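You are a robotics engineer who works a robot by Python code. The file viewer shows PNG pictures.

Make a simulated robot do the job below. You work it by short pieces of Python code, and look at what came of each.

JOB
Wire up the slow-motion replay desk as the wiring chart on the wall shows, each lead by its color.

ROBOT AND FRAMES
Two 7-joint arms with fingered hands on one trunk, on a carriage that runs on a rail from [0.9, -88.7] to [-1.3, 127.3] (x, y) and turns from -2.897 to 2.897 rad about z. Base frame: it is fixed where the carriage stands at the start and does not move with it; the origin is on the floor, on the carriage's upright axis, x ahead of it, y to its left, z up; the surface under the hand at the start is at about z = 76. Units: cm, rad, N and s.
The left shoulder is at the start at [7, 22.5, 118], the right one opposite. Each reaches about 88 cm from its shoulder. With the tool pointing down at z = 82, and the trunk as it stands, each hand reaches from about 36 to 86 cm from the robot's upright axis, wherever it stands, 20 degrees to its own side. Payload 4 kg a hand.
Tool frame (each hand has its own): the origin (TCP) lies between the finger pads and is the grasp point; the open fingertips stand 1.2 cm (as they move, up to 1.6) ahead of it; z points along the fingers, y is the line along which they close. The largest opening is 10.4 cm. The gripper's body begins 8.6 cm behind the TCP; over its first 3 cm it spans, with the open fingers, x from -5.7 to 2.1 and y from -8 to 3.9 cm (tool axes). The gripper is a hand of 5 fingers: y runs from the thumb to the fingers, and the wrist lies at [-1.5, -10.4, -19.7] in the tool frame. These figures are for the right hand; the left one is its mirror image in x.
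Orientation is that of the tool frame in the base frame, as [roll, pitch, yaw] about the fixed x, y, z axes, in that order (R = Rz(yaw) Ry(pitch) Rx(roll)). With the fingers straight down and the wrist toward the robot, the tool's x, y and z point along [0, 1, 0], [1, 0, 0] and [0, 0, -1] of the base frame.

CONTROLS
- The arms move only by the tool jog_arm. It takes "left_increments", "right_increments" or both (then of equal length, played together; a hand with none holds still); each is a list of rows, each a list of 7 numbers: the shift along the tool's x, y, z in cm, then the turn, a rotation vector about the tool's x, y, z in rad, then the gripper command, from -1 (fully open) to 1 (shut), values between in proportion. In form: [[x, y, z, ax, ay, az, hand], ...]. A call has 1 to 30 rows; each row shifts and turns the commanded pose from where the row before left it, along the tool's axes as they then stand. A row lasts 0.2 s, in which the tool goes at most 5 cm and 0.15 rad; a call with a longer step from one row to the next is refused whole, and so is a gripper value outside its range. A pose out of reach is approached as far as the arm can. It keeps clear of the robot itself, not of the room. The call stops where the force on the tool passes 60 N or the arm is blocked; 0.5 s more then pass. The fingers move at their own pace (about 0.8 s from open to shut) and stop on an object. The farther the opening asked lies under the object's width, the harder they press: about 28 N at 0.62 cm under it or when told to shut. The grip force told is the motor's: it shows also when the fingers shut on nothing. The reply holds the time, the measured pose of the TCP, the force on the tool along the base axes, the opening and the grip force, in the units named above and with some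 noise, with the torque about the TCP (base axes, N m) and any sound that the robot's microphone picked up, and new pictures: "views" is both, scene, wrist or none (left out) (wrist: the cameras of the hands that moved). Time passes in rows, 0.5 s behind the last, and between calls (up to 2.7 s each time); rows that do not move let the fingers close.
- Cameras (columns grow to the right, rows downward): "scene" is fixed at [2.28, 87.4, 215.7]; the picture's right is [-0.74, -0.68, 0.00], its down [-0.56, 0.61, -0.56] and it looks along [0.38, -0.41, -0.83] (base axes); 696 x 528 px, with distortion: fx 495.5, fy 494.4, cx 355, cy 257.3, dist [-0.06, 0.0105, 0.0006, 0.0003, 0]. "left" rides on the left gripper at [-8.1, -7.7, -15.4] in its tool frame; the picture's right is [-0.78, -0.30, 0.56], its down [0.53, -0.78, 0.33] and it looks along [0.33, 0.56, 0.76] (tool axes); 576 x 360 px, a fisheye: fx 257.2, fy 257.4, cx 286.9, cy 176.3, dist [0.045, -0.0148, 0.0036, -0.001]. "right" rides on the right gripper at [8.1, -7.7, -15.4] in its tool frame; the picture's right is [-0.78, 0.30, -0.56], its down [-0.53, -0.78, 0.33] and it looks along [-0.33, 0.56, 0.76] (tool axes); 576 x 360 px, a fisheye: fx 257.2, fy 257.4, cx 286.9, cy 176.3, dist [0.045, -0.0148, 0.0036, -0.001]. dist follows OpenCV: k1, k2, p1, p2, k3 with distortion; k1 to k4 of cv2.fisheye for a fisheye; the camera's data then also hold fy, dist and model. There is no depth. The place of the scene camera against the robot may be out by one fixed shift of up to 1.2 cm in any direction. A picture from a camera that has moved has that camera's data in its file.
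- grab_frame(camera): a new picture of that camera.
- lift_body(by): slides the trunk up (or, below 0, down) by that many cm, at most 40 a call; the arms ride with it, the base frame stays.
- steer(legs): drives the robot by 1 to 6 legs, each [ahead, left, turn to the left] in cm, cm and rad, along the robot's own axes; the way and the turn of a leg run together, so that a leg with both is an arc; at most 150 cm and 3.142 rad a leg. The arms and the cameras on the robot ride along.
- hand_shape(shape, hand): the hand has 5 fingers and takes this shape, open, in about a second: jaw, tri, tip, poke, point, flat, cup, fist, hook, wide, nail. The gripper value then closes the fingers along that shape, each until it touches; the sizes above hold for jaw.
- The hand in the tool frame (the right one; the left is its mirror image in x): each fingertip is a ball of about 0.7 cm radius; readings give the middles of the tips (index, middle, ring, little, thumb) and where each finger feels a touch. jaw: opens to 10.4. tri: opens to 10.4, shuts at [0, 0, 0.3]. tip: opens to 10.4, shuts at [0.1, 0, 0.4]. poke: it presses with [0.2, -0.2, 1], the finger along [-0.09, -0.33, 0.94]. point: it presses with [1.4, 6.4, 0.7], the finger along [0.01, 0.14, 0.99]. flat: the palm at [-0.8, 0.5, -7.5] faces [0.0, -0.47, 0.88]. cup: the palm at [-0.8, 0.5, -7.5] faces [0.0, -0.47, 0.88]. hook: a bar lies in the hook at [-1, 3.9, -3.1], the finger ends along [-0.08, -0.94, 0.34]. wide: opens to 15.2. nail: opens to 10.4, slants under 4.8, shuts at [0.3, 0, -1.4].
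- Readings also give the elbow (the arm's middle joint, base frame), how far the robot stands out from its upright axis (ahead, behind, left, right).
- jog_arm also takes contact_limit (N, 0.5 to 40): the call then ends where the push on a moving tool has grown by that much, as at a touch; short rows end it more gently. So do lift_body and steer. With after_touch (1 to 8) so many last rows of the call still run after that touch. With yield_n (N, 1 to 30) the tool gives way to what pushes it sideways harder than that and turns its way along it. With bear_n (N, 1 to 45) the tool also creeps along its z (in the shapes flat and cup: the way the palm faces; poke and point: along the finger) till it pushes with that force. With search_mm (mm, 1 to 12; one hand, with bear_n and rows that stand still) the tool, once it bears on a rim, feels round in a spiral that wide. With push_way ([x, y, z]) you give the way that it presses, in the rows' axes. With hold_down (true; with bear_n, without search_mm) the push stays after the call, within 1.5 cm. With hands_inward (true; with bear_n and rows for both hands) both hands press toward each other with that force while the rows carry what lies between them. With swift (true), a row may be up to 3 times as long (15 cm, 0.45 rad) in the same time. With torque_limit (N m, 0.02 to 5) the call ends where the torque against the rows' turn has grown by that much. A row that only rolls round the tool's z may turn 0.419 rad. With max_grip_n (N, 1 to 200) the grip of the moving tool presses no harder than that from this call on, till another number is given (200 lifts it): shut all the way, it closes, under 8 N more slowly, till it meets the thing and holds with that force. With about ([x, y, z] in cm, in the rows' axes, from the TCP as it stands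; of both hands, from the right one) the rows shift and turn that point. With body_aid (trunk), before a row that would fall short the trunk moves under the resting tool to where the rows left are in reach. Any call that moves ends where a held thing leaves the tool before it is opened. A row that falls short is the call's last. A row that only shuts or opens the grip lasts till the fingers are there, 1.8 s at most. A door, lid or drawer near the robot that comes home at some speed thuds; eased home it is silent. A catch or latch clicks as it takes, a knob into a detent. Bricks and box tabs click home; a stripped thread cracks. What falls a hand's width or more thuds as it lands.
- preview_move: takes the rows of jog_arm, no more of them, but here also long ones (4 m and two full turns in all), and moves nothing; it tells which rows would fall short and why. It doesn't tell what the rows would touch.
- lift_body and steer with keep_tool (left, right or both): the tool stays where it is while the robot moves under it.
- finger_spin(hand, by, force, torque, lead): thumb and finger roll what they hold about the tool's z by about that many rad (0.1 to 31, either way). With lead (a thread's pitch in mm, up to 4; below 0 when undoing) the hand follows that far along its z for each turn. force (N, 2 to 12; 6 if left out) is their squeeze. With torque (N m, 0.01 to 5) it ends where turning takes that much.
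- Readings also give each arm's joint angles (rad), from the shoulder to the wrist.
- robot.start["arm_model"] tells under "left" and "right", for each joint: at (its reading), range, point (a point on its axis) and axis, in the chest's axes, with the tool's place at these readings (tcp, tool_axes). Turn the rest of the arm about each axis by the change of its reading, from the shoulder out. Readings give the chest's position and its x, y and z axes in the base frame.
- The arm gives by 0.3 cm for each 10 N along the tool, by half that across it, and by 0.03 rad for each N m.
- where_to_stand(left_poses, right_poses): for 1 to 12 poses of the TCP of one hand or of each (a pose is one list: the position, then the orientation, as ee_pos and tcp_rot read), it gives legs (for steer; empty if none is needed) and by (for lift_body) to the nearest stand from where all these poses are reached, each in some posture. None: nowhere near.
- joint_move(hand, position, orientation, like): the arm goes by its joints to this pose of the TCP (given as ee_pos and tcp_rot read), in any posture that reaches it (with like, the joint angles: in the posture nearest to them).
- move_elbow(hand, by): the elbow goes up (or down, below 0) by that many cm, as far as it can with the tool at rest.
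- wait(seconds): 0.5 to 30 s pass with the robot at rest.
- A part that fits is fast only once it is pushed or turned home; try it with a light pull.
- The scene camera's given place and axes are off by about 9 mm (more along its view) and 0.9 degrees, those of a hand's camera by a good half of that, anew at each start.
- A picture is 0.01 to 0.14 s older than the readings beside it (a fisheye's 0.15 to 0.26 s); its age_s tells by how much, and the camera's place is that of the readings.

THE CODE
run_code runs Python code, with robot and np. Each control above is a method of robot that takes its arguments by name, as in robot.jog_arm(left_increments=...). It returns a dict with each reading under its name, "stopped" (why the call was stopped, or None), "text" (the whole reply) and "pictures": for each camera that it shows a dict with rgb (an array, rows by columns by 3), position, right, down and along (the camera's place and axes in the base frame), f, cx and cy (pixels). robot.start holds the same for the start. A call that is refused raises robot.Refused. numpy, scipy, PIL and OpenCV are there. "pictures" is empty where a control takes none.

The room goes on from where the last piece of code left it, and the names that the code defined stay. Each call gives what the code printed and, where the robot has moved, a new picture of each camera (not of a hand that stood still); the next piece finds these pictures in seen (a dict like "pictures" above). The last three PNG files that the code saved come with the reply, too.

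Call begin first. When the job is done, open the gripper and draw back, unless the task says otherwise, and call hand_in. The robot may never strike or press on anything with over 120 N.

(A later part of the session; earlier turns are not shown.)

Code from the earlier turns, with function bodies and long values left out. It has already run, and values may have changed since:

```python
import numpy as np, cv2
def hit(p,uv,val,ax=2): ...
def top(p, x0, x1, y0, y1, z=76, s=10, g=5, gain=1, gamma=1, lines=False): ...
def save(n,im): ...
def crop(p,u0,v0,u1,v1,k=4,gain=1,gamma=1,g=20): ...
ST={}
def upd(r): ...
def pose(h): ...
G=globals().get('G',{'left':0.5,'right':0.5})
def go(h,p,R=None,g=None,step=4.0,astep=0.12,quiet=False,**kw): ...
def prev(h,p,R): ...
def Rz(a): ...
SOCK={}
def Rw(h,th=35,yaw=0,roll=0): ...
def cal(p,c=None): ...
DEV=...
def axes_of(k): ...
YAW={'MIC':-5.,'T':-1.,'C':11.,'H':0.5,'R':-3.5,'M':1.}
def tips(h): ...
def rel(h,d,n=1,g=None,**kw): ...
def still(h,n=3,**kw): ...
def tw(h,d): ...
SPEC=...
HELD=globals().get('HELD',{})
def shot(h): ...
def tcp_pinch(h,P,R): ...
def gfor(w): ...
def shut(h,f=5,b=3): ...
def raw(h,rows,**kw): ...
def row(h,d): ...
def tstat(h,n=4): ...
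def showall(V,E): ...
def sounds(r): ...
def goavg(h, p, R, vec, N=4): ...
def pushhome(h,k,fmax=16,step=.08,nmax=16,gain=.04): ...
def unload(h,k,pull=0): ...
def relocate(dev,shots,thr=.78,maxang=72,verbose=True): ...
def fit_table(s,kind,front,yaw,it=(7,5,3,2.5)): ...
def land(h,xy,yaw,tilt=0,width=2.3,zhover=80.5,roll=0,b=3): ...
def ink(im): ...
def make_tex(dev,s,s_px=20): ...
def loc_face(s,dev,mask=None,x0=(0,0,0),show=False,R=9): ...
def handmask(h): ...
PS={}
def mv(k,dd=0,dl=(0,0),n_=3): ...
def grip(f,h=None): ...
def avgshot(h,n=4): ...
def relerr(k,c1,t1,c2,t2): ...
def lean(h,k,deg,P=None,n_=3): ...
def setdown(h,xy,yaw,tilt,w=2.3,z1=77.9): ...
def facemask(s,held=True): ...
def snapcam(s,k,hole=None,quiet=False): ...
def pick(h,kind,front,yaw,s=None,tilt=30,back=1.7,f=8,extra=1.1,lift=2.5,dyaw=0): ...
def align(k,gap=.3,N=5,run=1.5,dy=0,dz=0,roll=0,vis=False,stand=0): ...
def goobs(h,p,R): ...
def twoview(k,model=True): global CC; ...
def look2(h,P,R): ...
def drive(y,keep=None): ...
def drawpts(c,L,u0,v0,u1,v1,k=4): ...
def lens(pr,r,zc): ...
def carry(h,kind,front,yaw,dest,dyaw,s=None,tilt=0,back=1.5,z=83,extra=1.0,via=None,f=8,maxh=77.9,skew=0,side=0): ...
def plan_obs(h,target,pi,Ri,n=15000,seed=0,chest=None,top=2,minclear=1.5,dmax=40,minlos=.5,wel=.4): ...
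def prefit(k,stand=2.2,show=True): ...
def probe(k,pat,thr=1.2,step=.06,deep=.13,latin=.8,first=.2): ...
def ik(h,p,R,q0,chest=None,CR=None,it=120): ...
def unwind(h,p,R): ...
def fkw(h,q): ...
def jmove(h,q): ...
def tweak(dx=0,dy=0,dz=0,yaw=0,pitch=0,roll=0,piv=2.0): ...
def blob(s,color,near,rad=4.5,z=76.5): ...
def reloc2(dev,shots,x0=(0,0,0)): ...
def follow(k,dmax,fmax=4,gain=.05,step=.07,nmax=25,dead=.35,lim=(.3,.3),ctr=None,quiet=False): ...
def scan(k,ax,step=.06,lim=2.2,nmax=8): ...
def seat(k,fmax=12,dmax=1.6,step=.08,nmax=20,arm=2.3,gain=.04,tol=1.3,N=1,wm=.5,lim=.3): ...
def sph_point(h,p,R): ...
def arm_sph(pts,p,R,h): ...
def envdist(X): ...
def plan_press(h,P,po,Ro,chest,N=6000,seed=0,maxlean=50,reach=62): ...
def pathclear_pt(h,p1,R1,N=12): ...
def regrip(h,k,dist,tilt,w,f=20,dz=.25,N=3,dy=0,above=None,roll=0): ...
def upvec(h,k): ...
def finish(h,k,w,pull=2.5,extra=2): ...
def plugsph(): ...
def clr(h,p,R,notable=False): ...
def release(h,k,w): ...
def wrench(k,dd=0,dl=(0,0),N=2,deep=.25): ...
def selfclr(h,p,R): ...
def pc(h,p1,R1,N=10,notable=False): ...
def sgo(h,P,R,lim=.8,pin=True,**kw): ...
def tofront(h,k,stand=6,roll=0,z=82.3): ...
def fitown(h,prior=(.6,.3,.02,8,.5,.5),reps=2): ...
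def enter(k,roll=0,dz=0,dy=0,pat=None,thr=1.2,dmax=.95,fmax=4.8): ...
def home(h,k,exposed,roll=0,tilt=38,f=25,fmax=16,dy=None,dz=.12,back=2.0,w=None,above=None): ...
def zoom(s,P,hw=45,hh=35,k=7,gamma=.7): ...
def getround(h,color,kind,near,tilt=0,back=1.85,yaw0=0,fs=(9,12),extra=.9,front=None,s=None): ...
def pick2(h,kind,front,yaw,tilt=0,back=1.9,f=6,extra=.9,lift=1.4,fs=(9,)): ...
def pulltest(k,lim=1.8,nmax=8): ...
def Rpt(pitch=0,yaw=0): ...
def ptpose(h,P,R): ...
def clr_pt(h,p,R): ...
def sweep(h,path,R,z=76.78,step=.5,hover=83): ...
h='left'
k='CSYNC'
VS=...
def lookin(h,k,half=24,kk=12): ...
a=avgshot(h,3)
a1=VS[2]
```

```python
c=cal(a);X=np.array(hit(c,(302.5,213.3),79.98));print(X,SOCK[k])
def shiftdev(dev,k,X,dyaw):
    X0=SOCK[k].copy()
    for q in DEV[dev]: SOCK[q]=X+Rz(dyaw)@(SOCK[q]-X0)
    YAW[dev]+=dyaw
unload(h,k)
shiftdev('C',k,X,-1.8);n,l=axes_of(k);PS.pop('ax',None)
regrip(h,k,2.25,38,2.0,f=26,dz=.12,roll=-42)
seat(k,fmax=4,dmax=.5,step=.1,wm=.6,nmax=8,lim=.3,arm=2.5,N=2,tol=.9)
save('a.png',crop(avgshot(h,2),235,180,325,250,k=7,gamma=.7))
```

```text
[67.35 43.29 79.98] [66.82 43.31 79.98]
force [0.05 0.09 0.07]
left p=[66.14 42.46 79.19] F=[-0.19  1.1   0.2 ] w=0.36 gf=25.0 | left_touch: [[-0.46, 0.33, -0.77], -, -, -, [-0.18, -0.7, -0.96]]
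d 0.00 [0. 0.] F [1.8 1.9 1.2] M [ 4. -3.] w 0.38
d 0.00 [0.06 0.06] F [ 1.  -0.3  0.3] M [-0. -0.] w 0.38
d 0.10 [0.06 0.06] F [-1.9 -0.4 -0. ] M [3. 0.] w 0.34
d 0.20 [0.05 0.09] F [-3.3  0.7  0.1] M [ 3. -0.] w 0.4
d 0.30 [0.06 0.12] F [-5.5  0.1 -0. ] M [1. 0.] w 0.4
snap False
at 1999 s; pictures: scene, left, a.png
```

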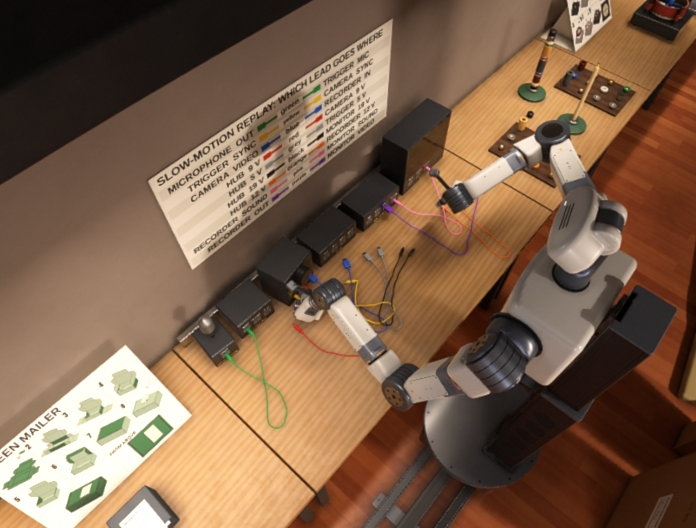

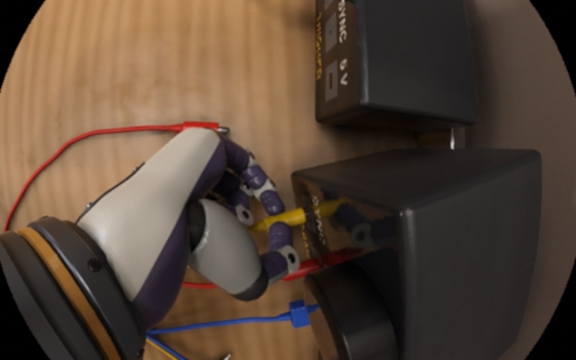

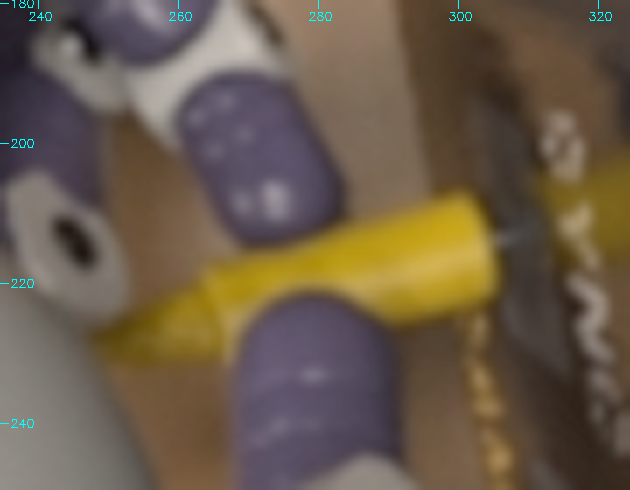

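```python
def brisk(k,d=.7,dz=.04,dy=0):
    PS['snap']=False;F=mv(k,d,(dy,dz),n_=2);print('after brisk',F,ST[HELD['h']+'_wrist_force'],PS['snap']);return PS['snap']
brisk(k,.7)
save('a.png',crop(avgshot(h,2),235,180,325,250,k=7,gamma=.7))
```

```text
at 1.00 ['heard: snap']
after brisk [-10.29   0.91  -0.35] [-10.2, -1.5, 0.0] True
at 2000 s; pictures: scene, left, a.png
```

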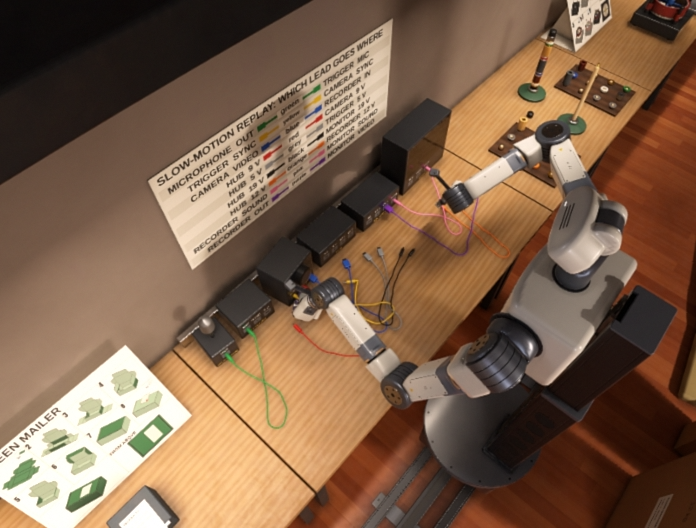

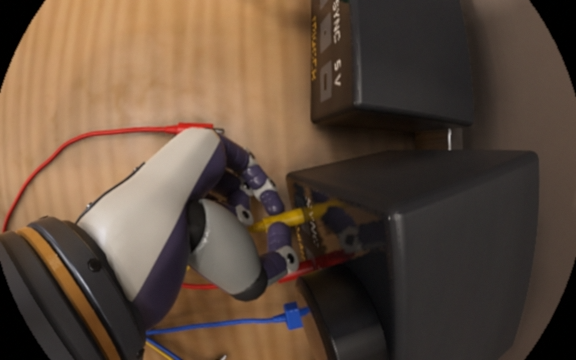

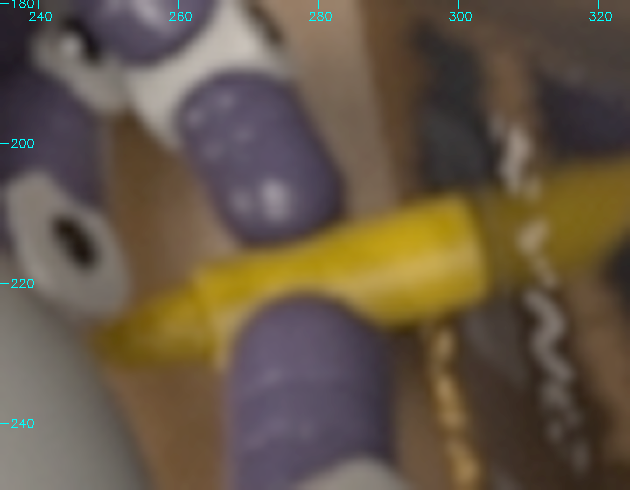

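```python
finish(h,k,2.2,extra=0)
sgo(h,[54,46,87],Rpt(8,0));upd(robot.wait(seconds=.5));a0=avgshot(h,3)
sgo(h,[52,34,88],Rpt(5,0));upd(robot.wait(seconds=.5));a=avgshot(h,3)
save('a.png',top(cal(a),40,70,0,40,z=76.5,s=24,g=2))
save('b.png',zoom(a0,SOCK['C9'],60,40,6))
```

```text
bottom [-10.29   0.91  -0.35]
force [0.2  0.25 0.35]
force [3.4  0.54 0.8 ]
force [0.47 0.38 0.03]
at 2023 s; pictures: scene, left, a.png, b.png
```

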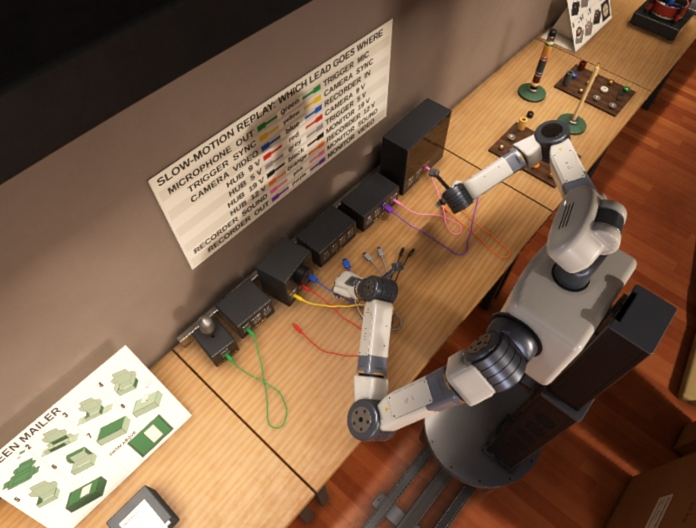

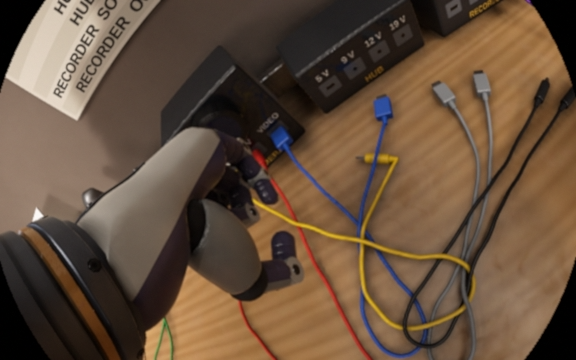

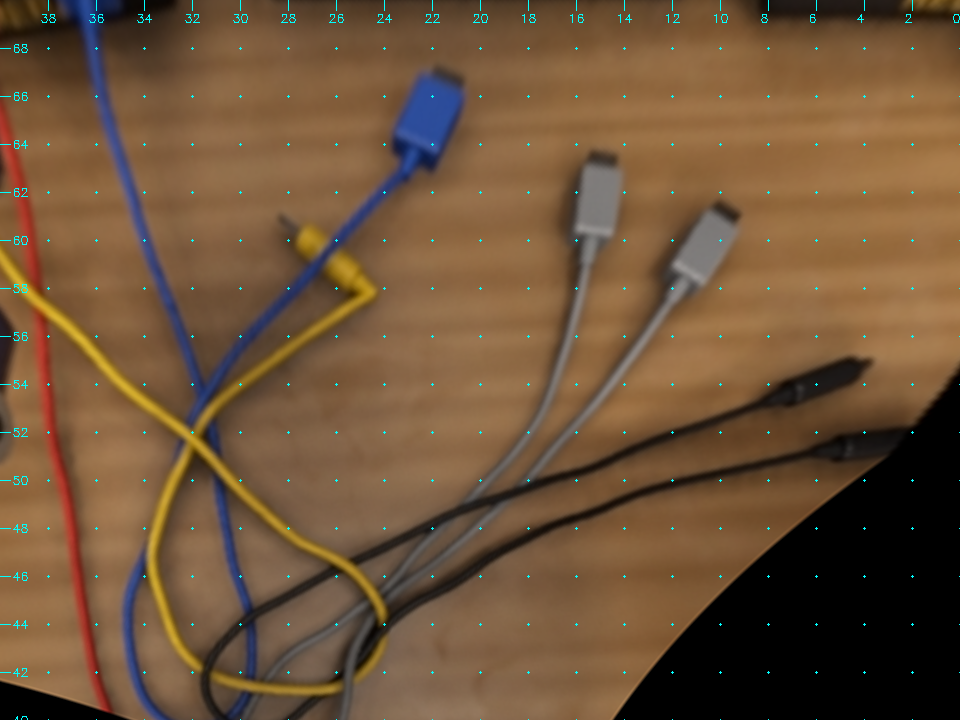

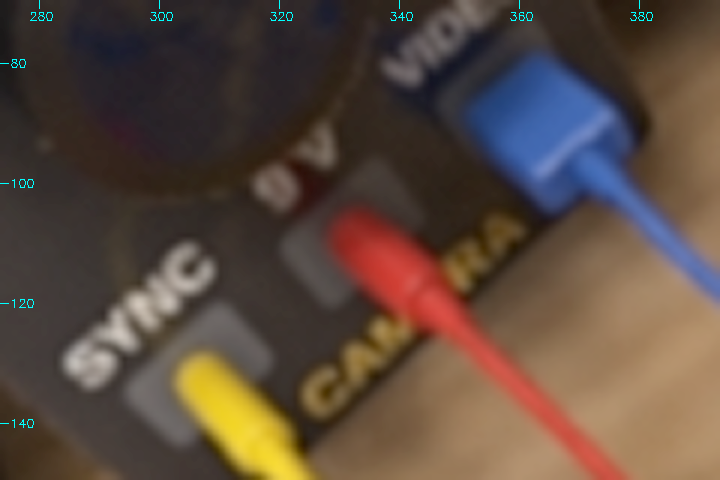

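```python
sgo('right',[48,-12,93],Rw('right',25,0));print(ST['right_elbow'],ST['right_joint angles'])
drive(-11)
R=Rw(h,0,-75);sgo(h,[52.5,6.5,83],R);upd(robot.wait(seconds=.5));s=avgshot(h,3)
save('a.png',top(cal(s),47,59,-2,11,z=76.55,s=60,g=1,gamma=.7));print(ST['left_joint angles'],ST['left_elbow'])
```

```text
[28.94, -31.64, 116.51] [1.468, 0.923, -1.819, 2.197, 0.798, -1.895, 3.012]
chest [0.14, -11.31, 119.08] None
[0.473, 0.59, -0.775, 1.979, 0.192, -1.559, 1.08] [21.48, 29.0, 93.94]
at 2028 s; pictures: scene, right, left, a.png
```

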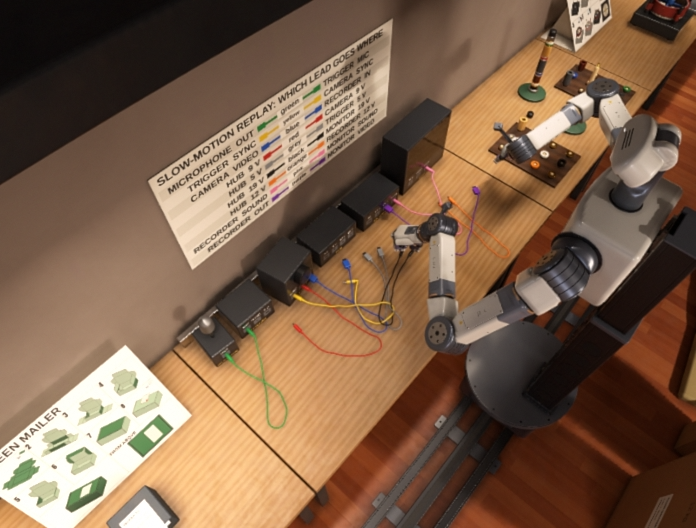

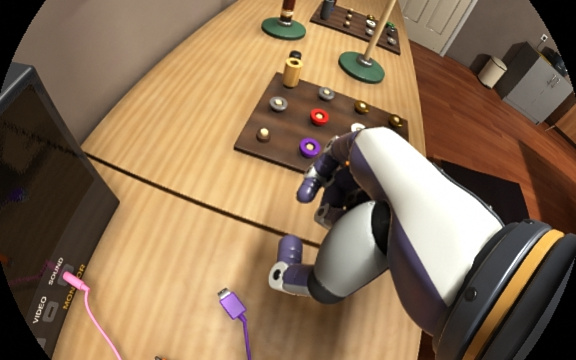

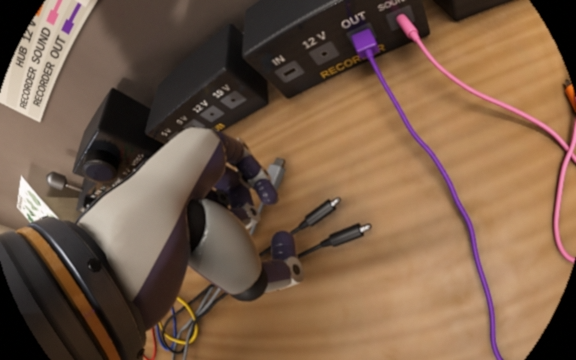

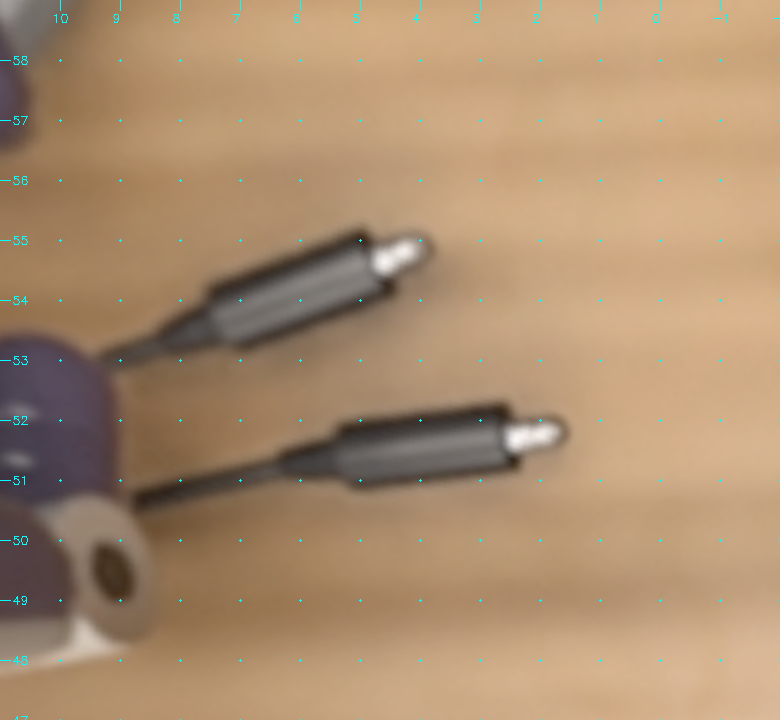

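```python
def carry2(h,kind,front,yaw,dest,dyaw,tilt=0,back=1.4,z=82.5,extra=.9,via=(),f=9,skew=0,maxh=77.4,dtilt=None):
    P=np.array(front)-Rz(yaw)[:2,0]*back;dtilt=tilt if dtilt is None else dtilt
    for xy,y_,t in((P,yaw+skew,tilt),(dest,dyaw,dtilt)):
        R=Rw(h,t,y_);p=tcp_pinch(h,[*xy,76.7],R);c=clr(h,p,R,True)
        if c[0][0]<.3 or selfclr(h,p,R)<3: raise Exception('no room %s %s'%(c,selfclr(h,p,R)))
    land(h,P,yaw+skew,tilt=tilt,width=SPEC[kind]['bw']+extra);zt=tips(h)[[0,4],2].mean()
    if zt>maxh: raise Exception('too high')
    shut(h,f=f,b=2.5);rel(h,[0,0,2],n=4,quiet=True);still(h,n=2,quiet=True)
    if ST[h+'_gripper_width']<.1 or not ST.get(h+'_touch'): raise Exception('not held')
    rel(h,[0,0,z-zt-2],n=3,quiet=True)
    W=list(via)+[dest]
    for i,w in enumerate(W):
        t=(i+1)/len(W);r=sgo(h,[*w,z],Rw(h,tilt+(dtilt-tilt)*t,yaw+skew+(dyaw-yaw-skew)*t),step=1.3,astep=.07)
        if ST[h+'_gripper_width']<.1: raise Exception('lost')
    setdown(h,dest,dyaw,dtilt,w=SPEC[kind]['bw']+1.,z1=zt+.9);rel(h,[0,0,3],n=2,quiet=True)
R=Rw(h,0,-35);p=tcp_pinch(h,[61.5,-14.5,76.7],R);print(prev(h,p,R),selfclr(h,p,R))
carry2(h,'barrel',(51.72,2.5),-82.5,(61.5,-14.5),-35,back=1.15,skew=-9,via=[(54,-8)],z=83)
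sgo(h,[53,8,84],Rw(h,0,-60));upd(robot.wait(seconds=.5));s=avgshot(h,3)
save('a.png',top(cal(s),44,66,-18,16,z=76.55,s=28,g=2,gamma=.8));save('b.png',top(cal(shot('scene')),28,72,-30,45,z=76.5,s=13))
```

```text
every row is in reach
left fingertips at the last pose, as now bent (base frame): [[62.9, -12.9, 76.7], [60.6, -14.2, 80.1], [59.2, -13.5, 80.8], [58.2, -12.9, 81.5], [60.7, -16.0, 76.8]] 9.177702327300773
left p=[51.76  3.88 75.35] F=[ 0.1  -0.17  2.69] w=1.96 gf=0.1 | left_touch: [[-0.58, 1.28, -0.66], -, -, -, -]
tips [53.51  3.54 76.78 49.95  3.67 76.86]
left p=[51.75  3.88 75.33] F=[0.75 0.1  2.47] w=0.73 gf=9.0 | left_touch: [[-0.42, 0.7, -1.19], -, -, -, [-0.19, -0.76, -1.35]]
tips [52.7   3.5  76.73 50.48  3.77 76.86]
left p=[53.86 -7.36 81.52] F=[-0.1  1.5  0.3] w=0.66 gf=9.2 | left_touch: [[-0.3, 0.32, -1.28], -, -, -, [-0.21, -0.71, -1.4]] err 0.36 cm 0.005 rad
left p=[53.26  8.47 82.45] F=[0.9 1.5 1.2] w=2.16 gf=0.1 err 0.35 cm 0.006 rad
at 2057 s; pictures: scene, left, a.png, b.png
```

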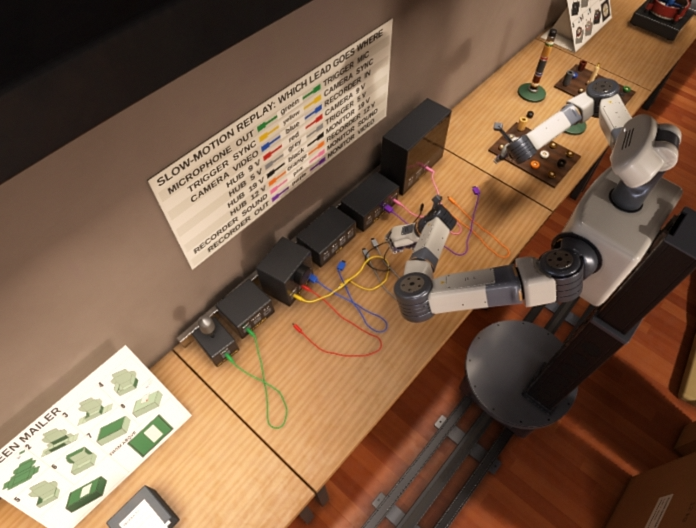

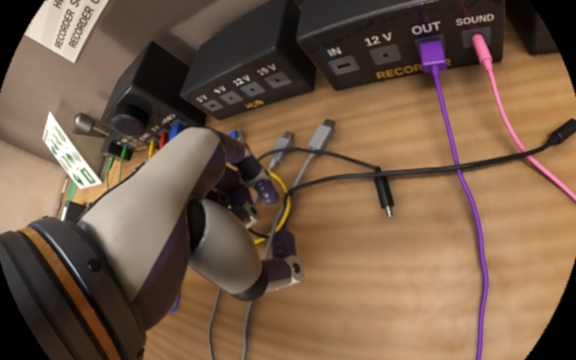

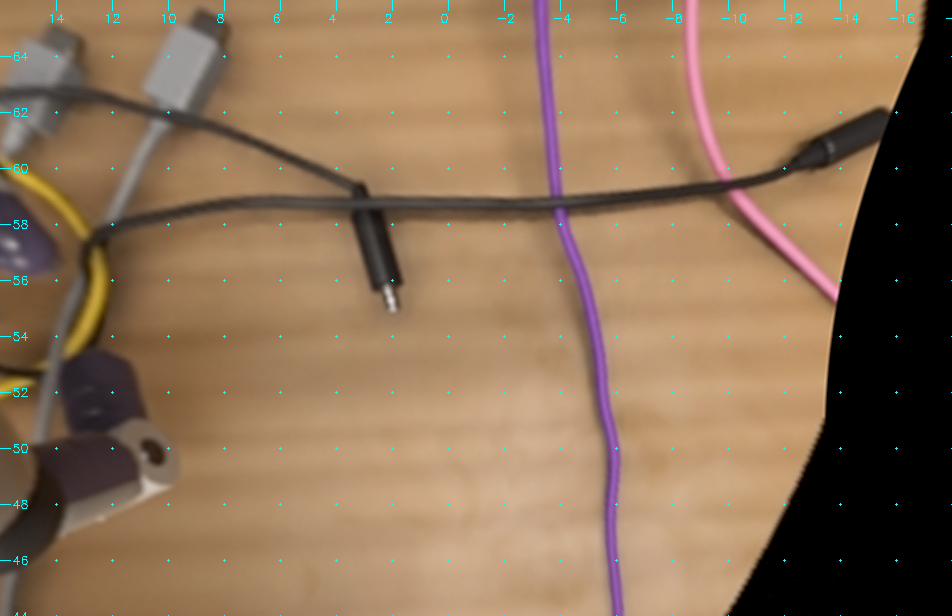

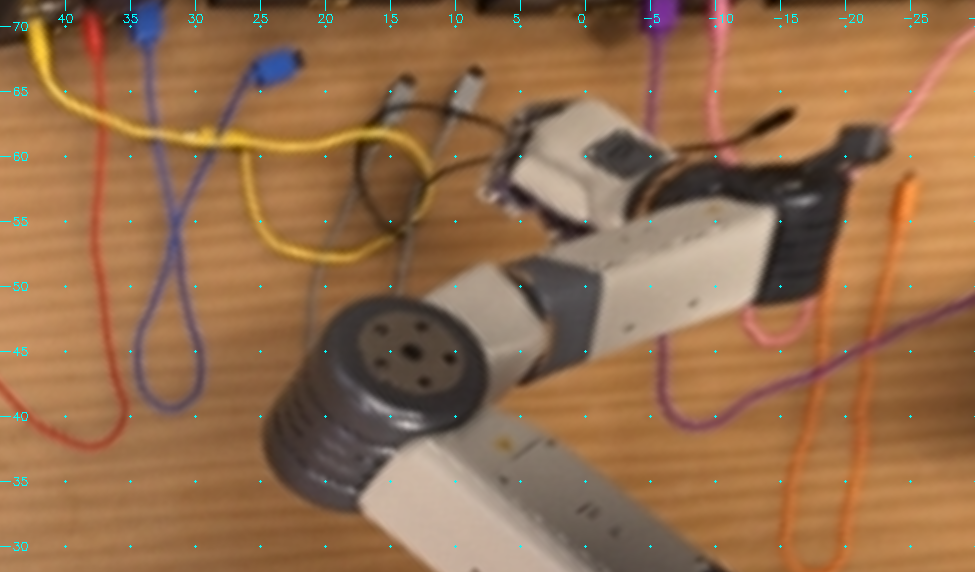

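```python
VV=[]
for P,R in(([52,29,86],Rpt(3,0)),([50,22,85],Rw(h,0,-45)),([56,24,86],Rw(h,0,-20))):
    sgo(h,P,R);upd(robot.wait(seconds=.5));VV.append(avgshot(h,4))
save('a.png',top(cal(VV[0]),46,70,0,34,z=76.6,s=30,g=1000,gamma=.8))
save('b.png',top(cal(VV[1]),48,68,4,28,z=76.6,s=42,g=1000,gamma=.8))
save('c.png',top(cal(VV[2]),48,68,4,28,z=76.6,s=42,g=1000,gamma=.8))
```

```text
left p=[49.85 21.96 83.63] F=[0.  0.2 0.5] w=2.16 gf=0.0 err 0.33 cm 0.011 rad
at 2063 s; pictures: scene, left, a.png, b.png, c.png
```

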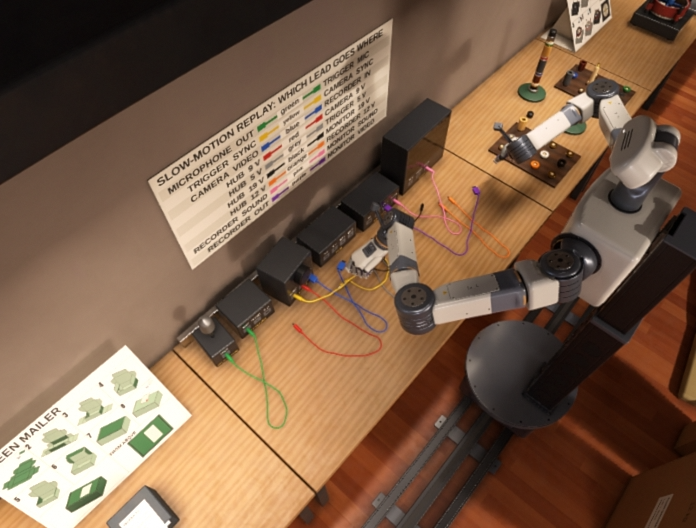

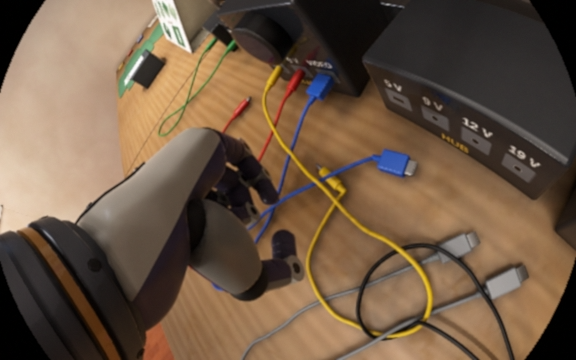

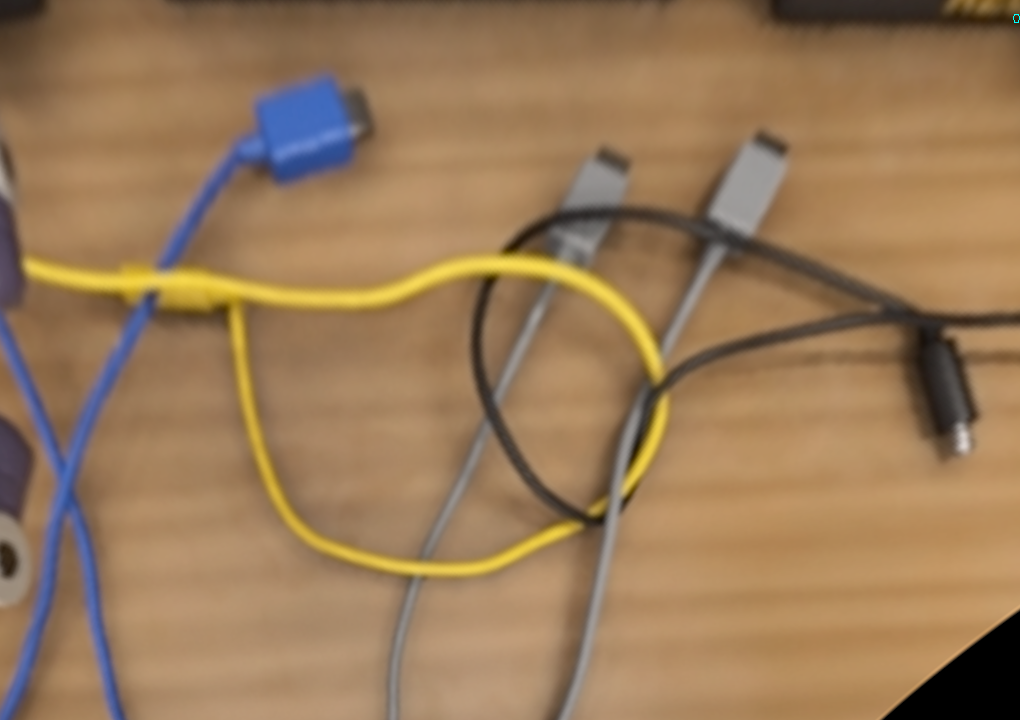

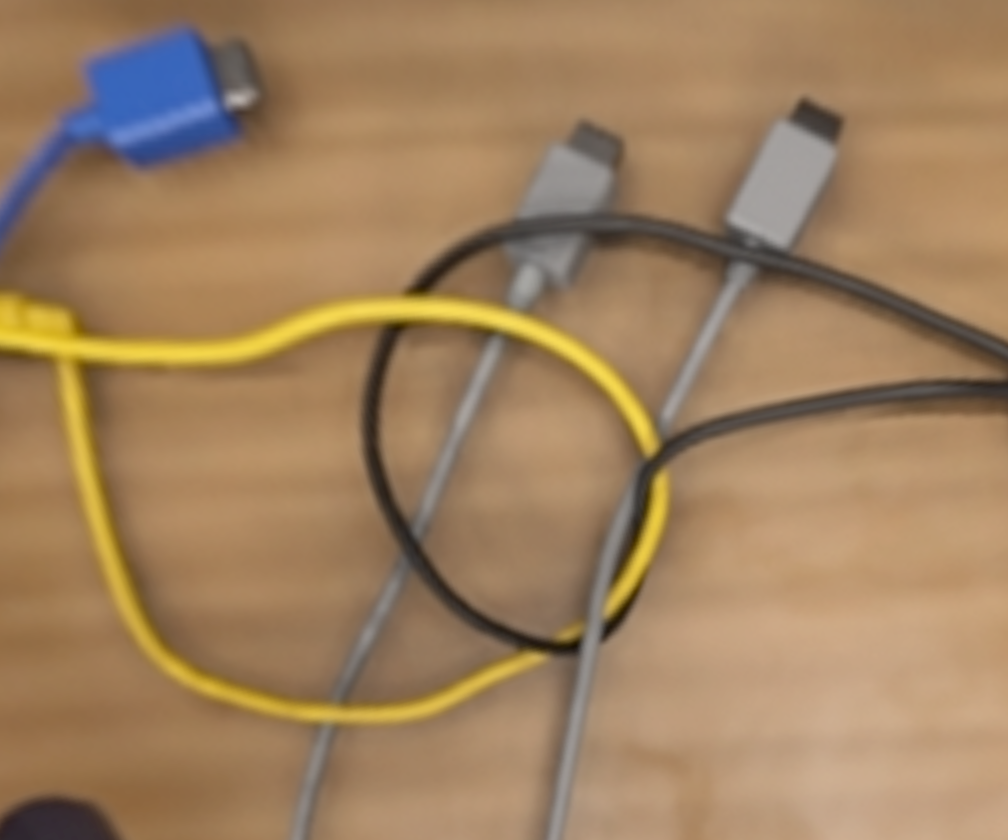

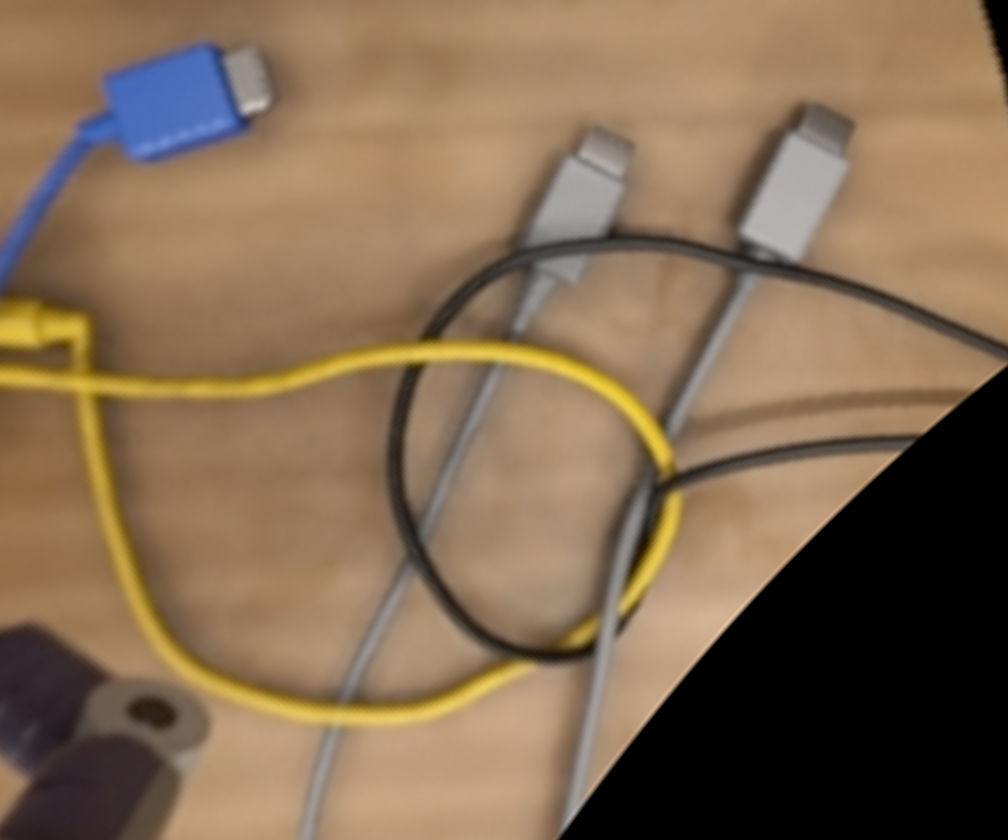

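```python
R=Rw('left',0,-90);G['left']=gfor(.6)
sgo('left',[53.4,22.6,82],R);upd(robot.wait(seconds=.5));a=avgshot('left',2)
goavg('left',tcp_pinch('left',[53.4,22.6,78],R),R,[0,0,-1.5],N=3)
r_=raw('left',[row('left',[0,0,-.12])]*13,contact_limit=2);print(tips('left')[[0,4]],ST['left_touch'] if 'left_touch' in ST else None)
r_=still('left',n=8,bear_n=7,push_way=tw('left',[0,0,-1]),hold_down=True)
Rr=Rw('right',0,115);print(pc('right',tcp_pinch('right',[58,-16,84],Rr),Rr));print(prev('right',tcp_pinch('right',[58,-16,84],Rr),Rr))
save('a.png',cv2.resize(avgshot('left',3)['rgb'],None,fx=2,fy=2,interpolation=cv2.INTER_CUBIC))
```

```text
left p=[53.6  23.3  80.71] F=[-0.1  0.  -0.4] w=0.66 gf=0.1 err 0.46 cm 0.006 rad
[[54.53 22.52 76.83]
 [52.41 22.59 76.96]] [[-0.17, 0.36, -1.04], None, None, None, [-0.32, -0.75, -1.26]]
left p=[53.57 22.83 75.35] F=[-1.68 -0.17  5.98] w=0.68 gf=0.1 | left_still pressing with: 7 | left_touch: [[-0.55, 1.41, -0.71], -, -, -, [-0.11, -0.87, -0.78]]
((6.81, 'M', 11), 23.3)
every row is in reach
right fingertips at the last pose, as now bent (base frame): [[60.2, -15.1, 83.8], [58.4, -17.2, 87.1], [58.8, -18.8, 88.0], [59.2, -19.9, 88.6], [56.4, -16.9, 83.9]]
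at 2074 s; pictures: scene, left, a.png
```

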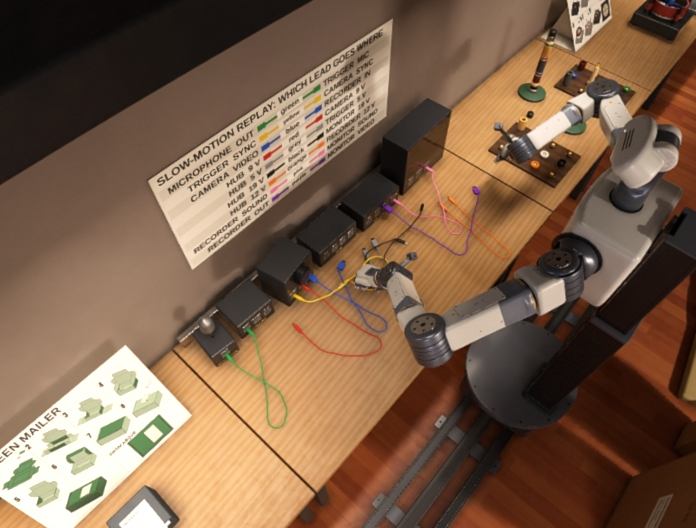

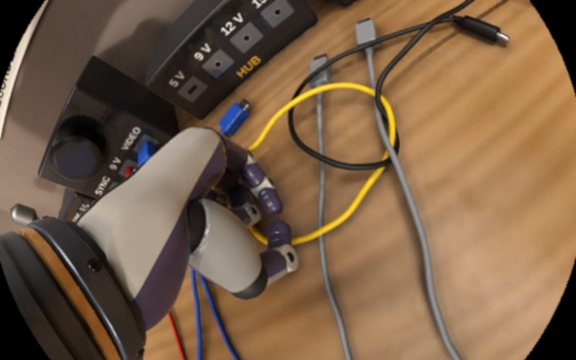

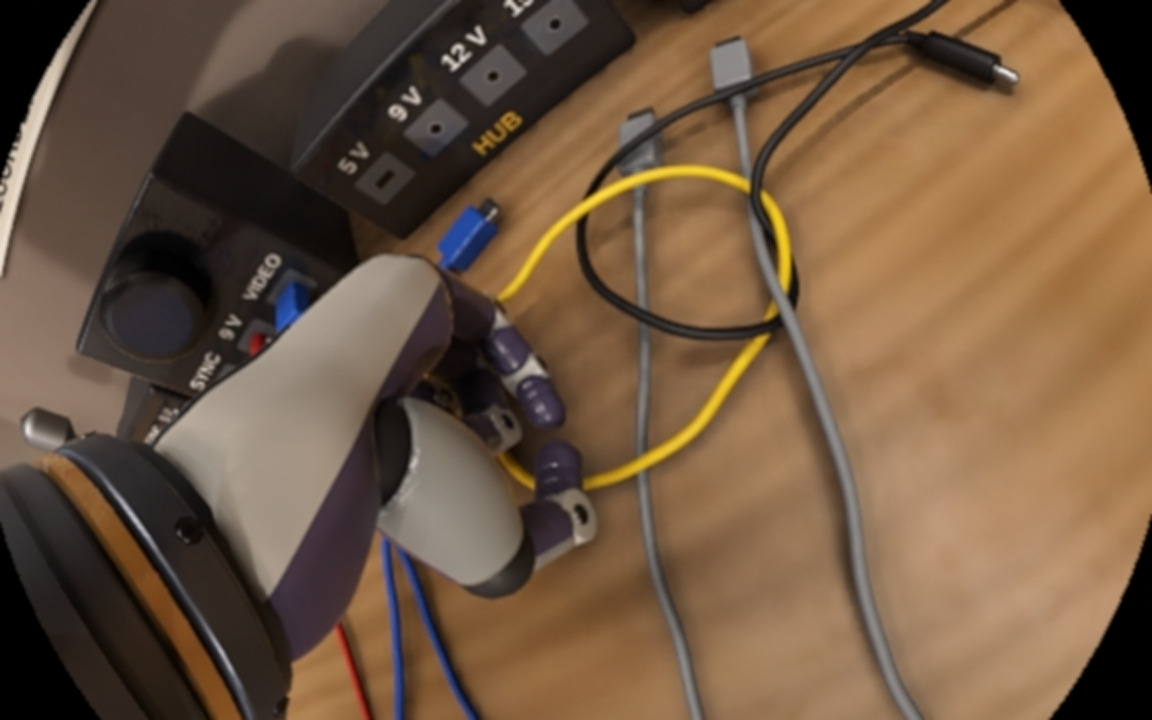

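```python
G['right']=gfor(2.1);sgo('right',[60,-17,82.5],Rr);upd(robot.wait(seconds=.5));s=avgshot('right',3)
save('a.png',top(cal(s),55,67,-21,-7,z=76.55,s=55,g=1,gamma=.8));print(ST['right_joint angles'],ST['right_elbow'],ST.get('left_still pressing with'))
```

```text
[1.604, 0.426, -2.196, 1.587, 0.817, -0.588, 1.293] [39.08, -46.19, 119.28] 7
at 2079 s; pictures: scene, right, a.png
```

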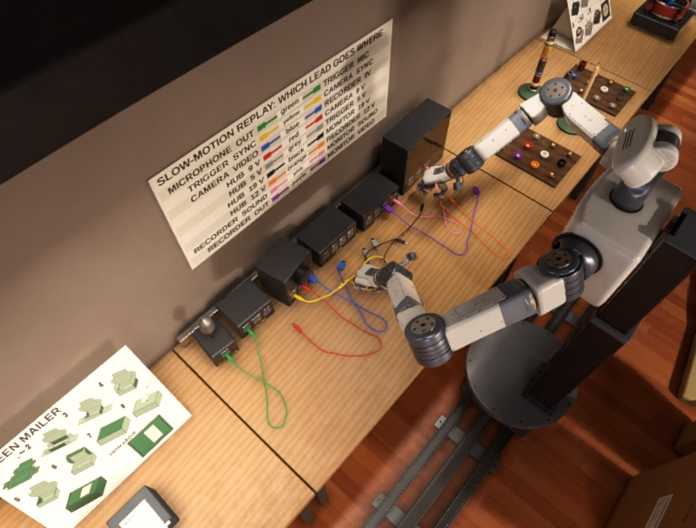

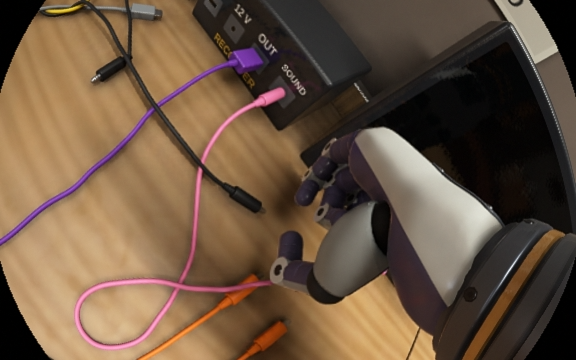

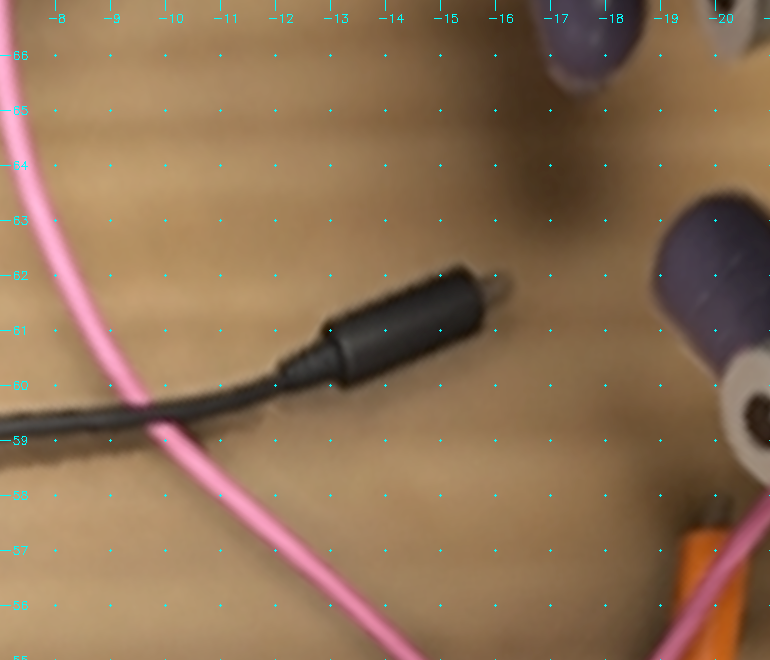

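```python
land('right',(61.15,-14.4),115,tilt=0,width=2.0)
shut('right',f=7,b=3);rel('right',[0,0,1.5],n=3,quiet=True)
for f in(10,13): grip(f,'right')
tstat('right',2)
def tug(h,d,R=None,lim=4,step=.6):
    p,R0=pose(h);r=go(h,p+np.array(d,float),R0 if R is None else R,step=step,astep=.04,contact_limit=lim,quiet=True);r=still(h,n=4)
    return r
tug('right',[-2,0,5]);tug('right',[-3,-8,1],Rw('right',0,100))
save('a.png',cv2.resize(avgshot('left',3)['rgb'],None,fx=2,fy=2,interpolation=cv2.INTER_CUBIC))
```

```text
right p=[ 61.51 -14.62  75.28] F=[-0.26 -0.5   1.94] w=2.05 gf=0.1 | left_still pressing with: 7 | left_touch: [[-0.56, 1.26, -0.72], -, -, -, -] | right_touch: [[0.66, 1.42, -0.65], -, -, -, [0.32, -1.74, -0.64]]
tips [ 62.93 -13.7   76.56  59.84 -15.07  76.75]
right p=[ 61.5  -14.61  75.24] F=[0.89 0.39 2.78] w=0.96 gf=6.8 | left_still pressing with: 7 | left_touch: [[-0.62, 1.16, -0.69], -, -, -, -] | right_touch: [[0.43, 0.94, -1.25], -, -, -, [0.29, -0.53, -1.52]]
tips [ 62.35 -13.86  76.78  60.32 -14.87  76.84]
grip 10.1 0.67
grip 12.7 0.71
touch [ 0.27  0.53 -1.42  0.26 -0.69 -1.46] w,gf [ 0.71 13.3 ] tips [ 0.31  0.89 -1.45  0.32 -1.23 -1.5 ] others []
right p=[ 59.54 -14.63  81.62] F=[ 0.13  0.3  -0.09] w=0.71 gf=13.3 | left_still pressing with: 7 | left_touch: [[-0.57, 1.26, -0.72], -, -, -, -] | right_touch: [[0.3, 0.51, -1.36], -, -, -, [0.32, -0.71, -1.54]]
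right p=[ 56.71 -22.5   82.74] F=[-0.08  1.1  -0.19] w=0.70 gf=13.1 | left_still pressing with: 7 | left_touch: [[-0.66, 1.18, -0.61], -, -, -, -] | right_touch: [[0.43, 0.56, -1.33], -, -, -, [0.34, -0.69, -1.48]]
at 2103 s; pictures: scene, right, a.png
```

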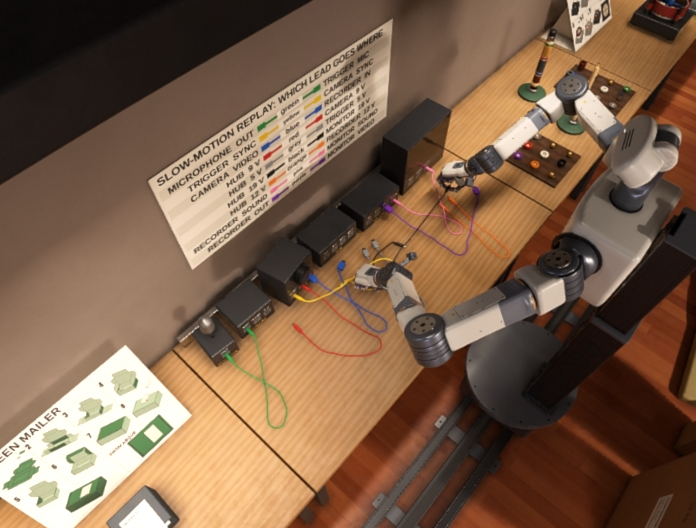

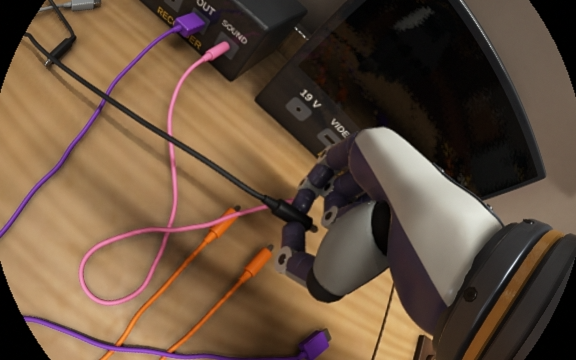

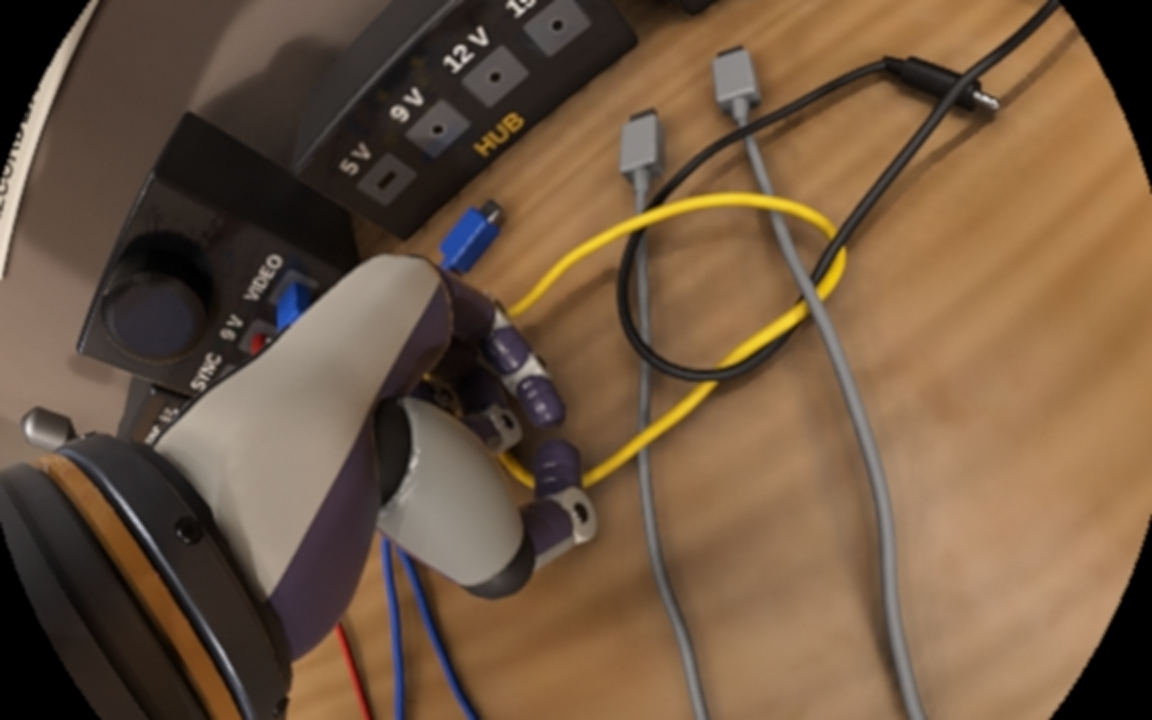

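```python
ims=[]
for d in([-2,-7,2],[-2,-6,2]):
    r=tug('right',d,lim=3);ims.append(avgshot('left',2)['rgb'][:300,180:])
    if np.linalg.norm(r['right_mean force'])>3: break
save('a.png',cv2.resize(np.hstack(ims),None,fx=2,fy=2,interpolation=cv2.INTER_CUBIC))
```

```text
right p=[ 54.4  -29.54  84.63] F=[ 0.   1.3 -1. ] w=0.70 gf=13.5 | left_still pressing with: 7 | left_touch: [[-0.74, 0.89, -0.87], -, -, -, -] | right_touch: [[0.4, 0.51, -1.36], -, -, -, [0.34, -0.7, -1.53]] err 0.33 cm 0.002 rad
right p=[ 54.41 -29.55  84.65] F=[ 0.25  1.63 -0.29] w=0.70 gf=13.0 | left_still pressing with: 7 | left_touch: [[-0.67, 0.9, -0.85], -, -, -, -] | right_touch: [[0.46, 0.51, -1.36], -, -, -, [0.2, -0.65, -1.55]]
right p=[ 52.6  -35.14  86.68] F=[ 0.2  3.8 -1. ] w=0.70 gf=12.9 | left_still pressing with: 7 | left_touch: [[-0.66, 0.88, -0.76], -, -, -, [-0.36, -0.51, -1.09]] | right_touch: [[0.4, 0.45, -1.38], -, -, -, [0.33, -0.66, -1.57]] err 0.45 cm 0.002 rad
right p=[ 52.6  -35.18  86.68] F=[-0.15  3.59 -0.68] w=0.69 gf=13.0 | left_still pressing with: 7 | left_touch: [[-0.71, 0.91, -0.85], -, -, -, [-0.46, -0.52, -1.07]] | right_touch: [[0.37, 0.51, -1.42], -, -, -, [0.33, -0.57, -1.48]]
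at 2117 s; pictures: scene, right, left, a.png
```

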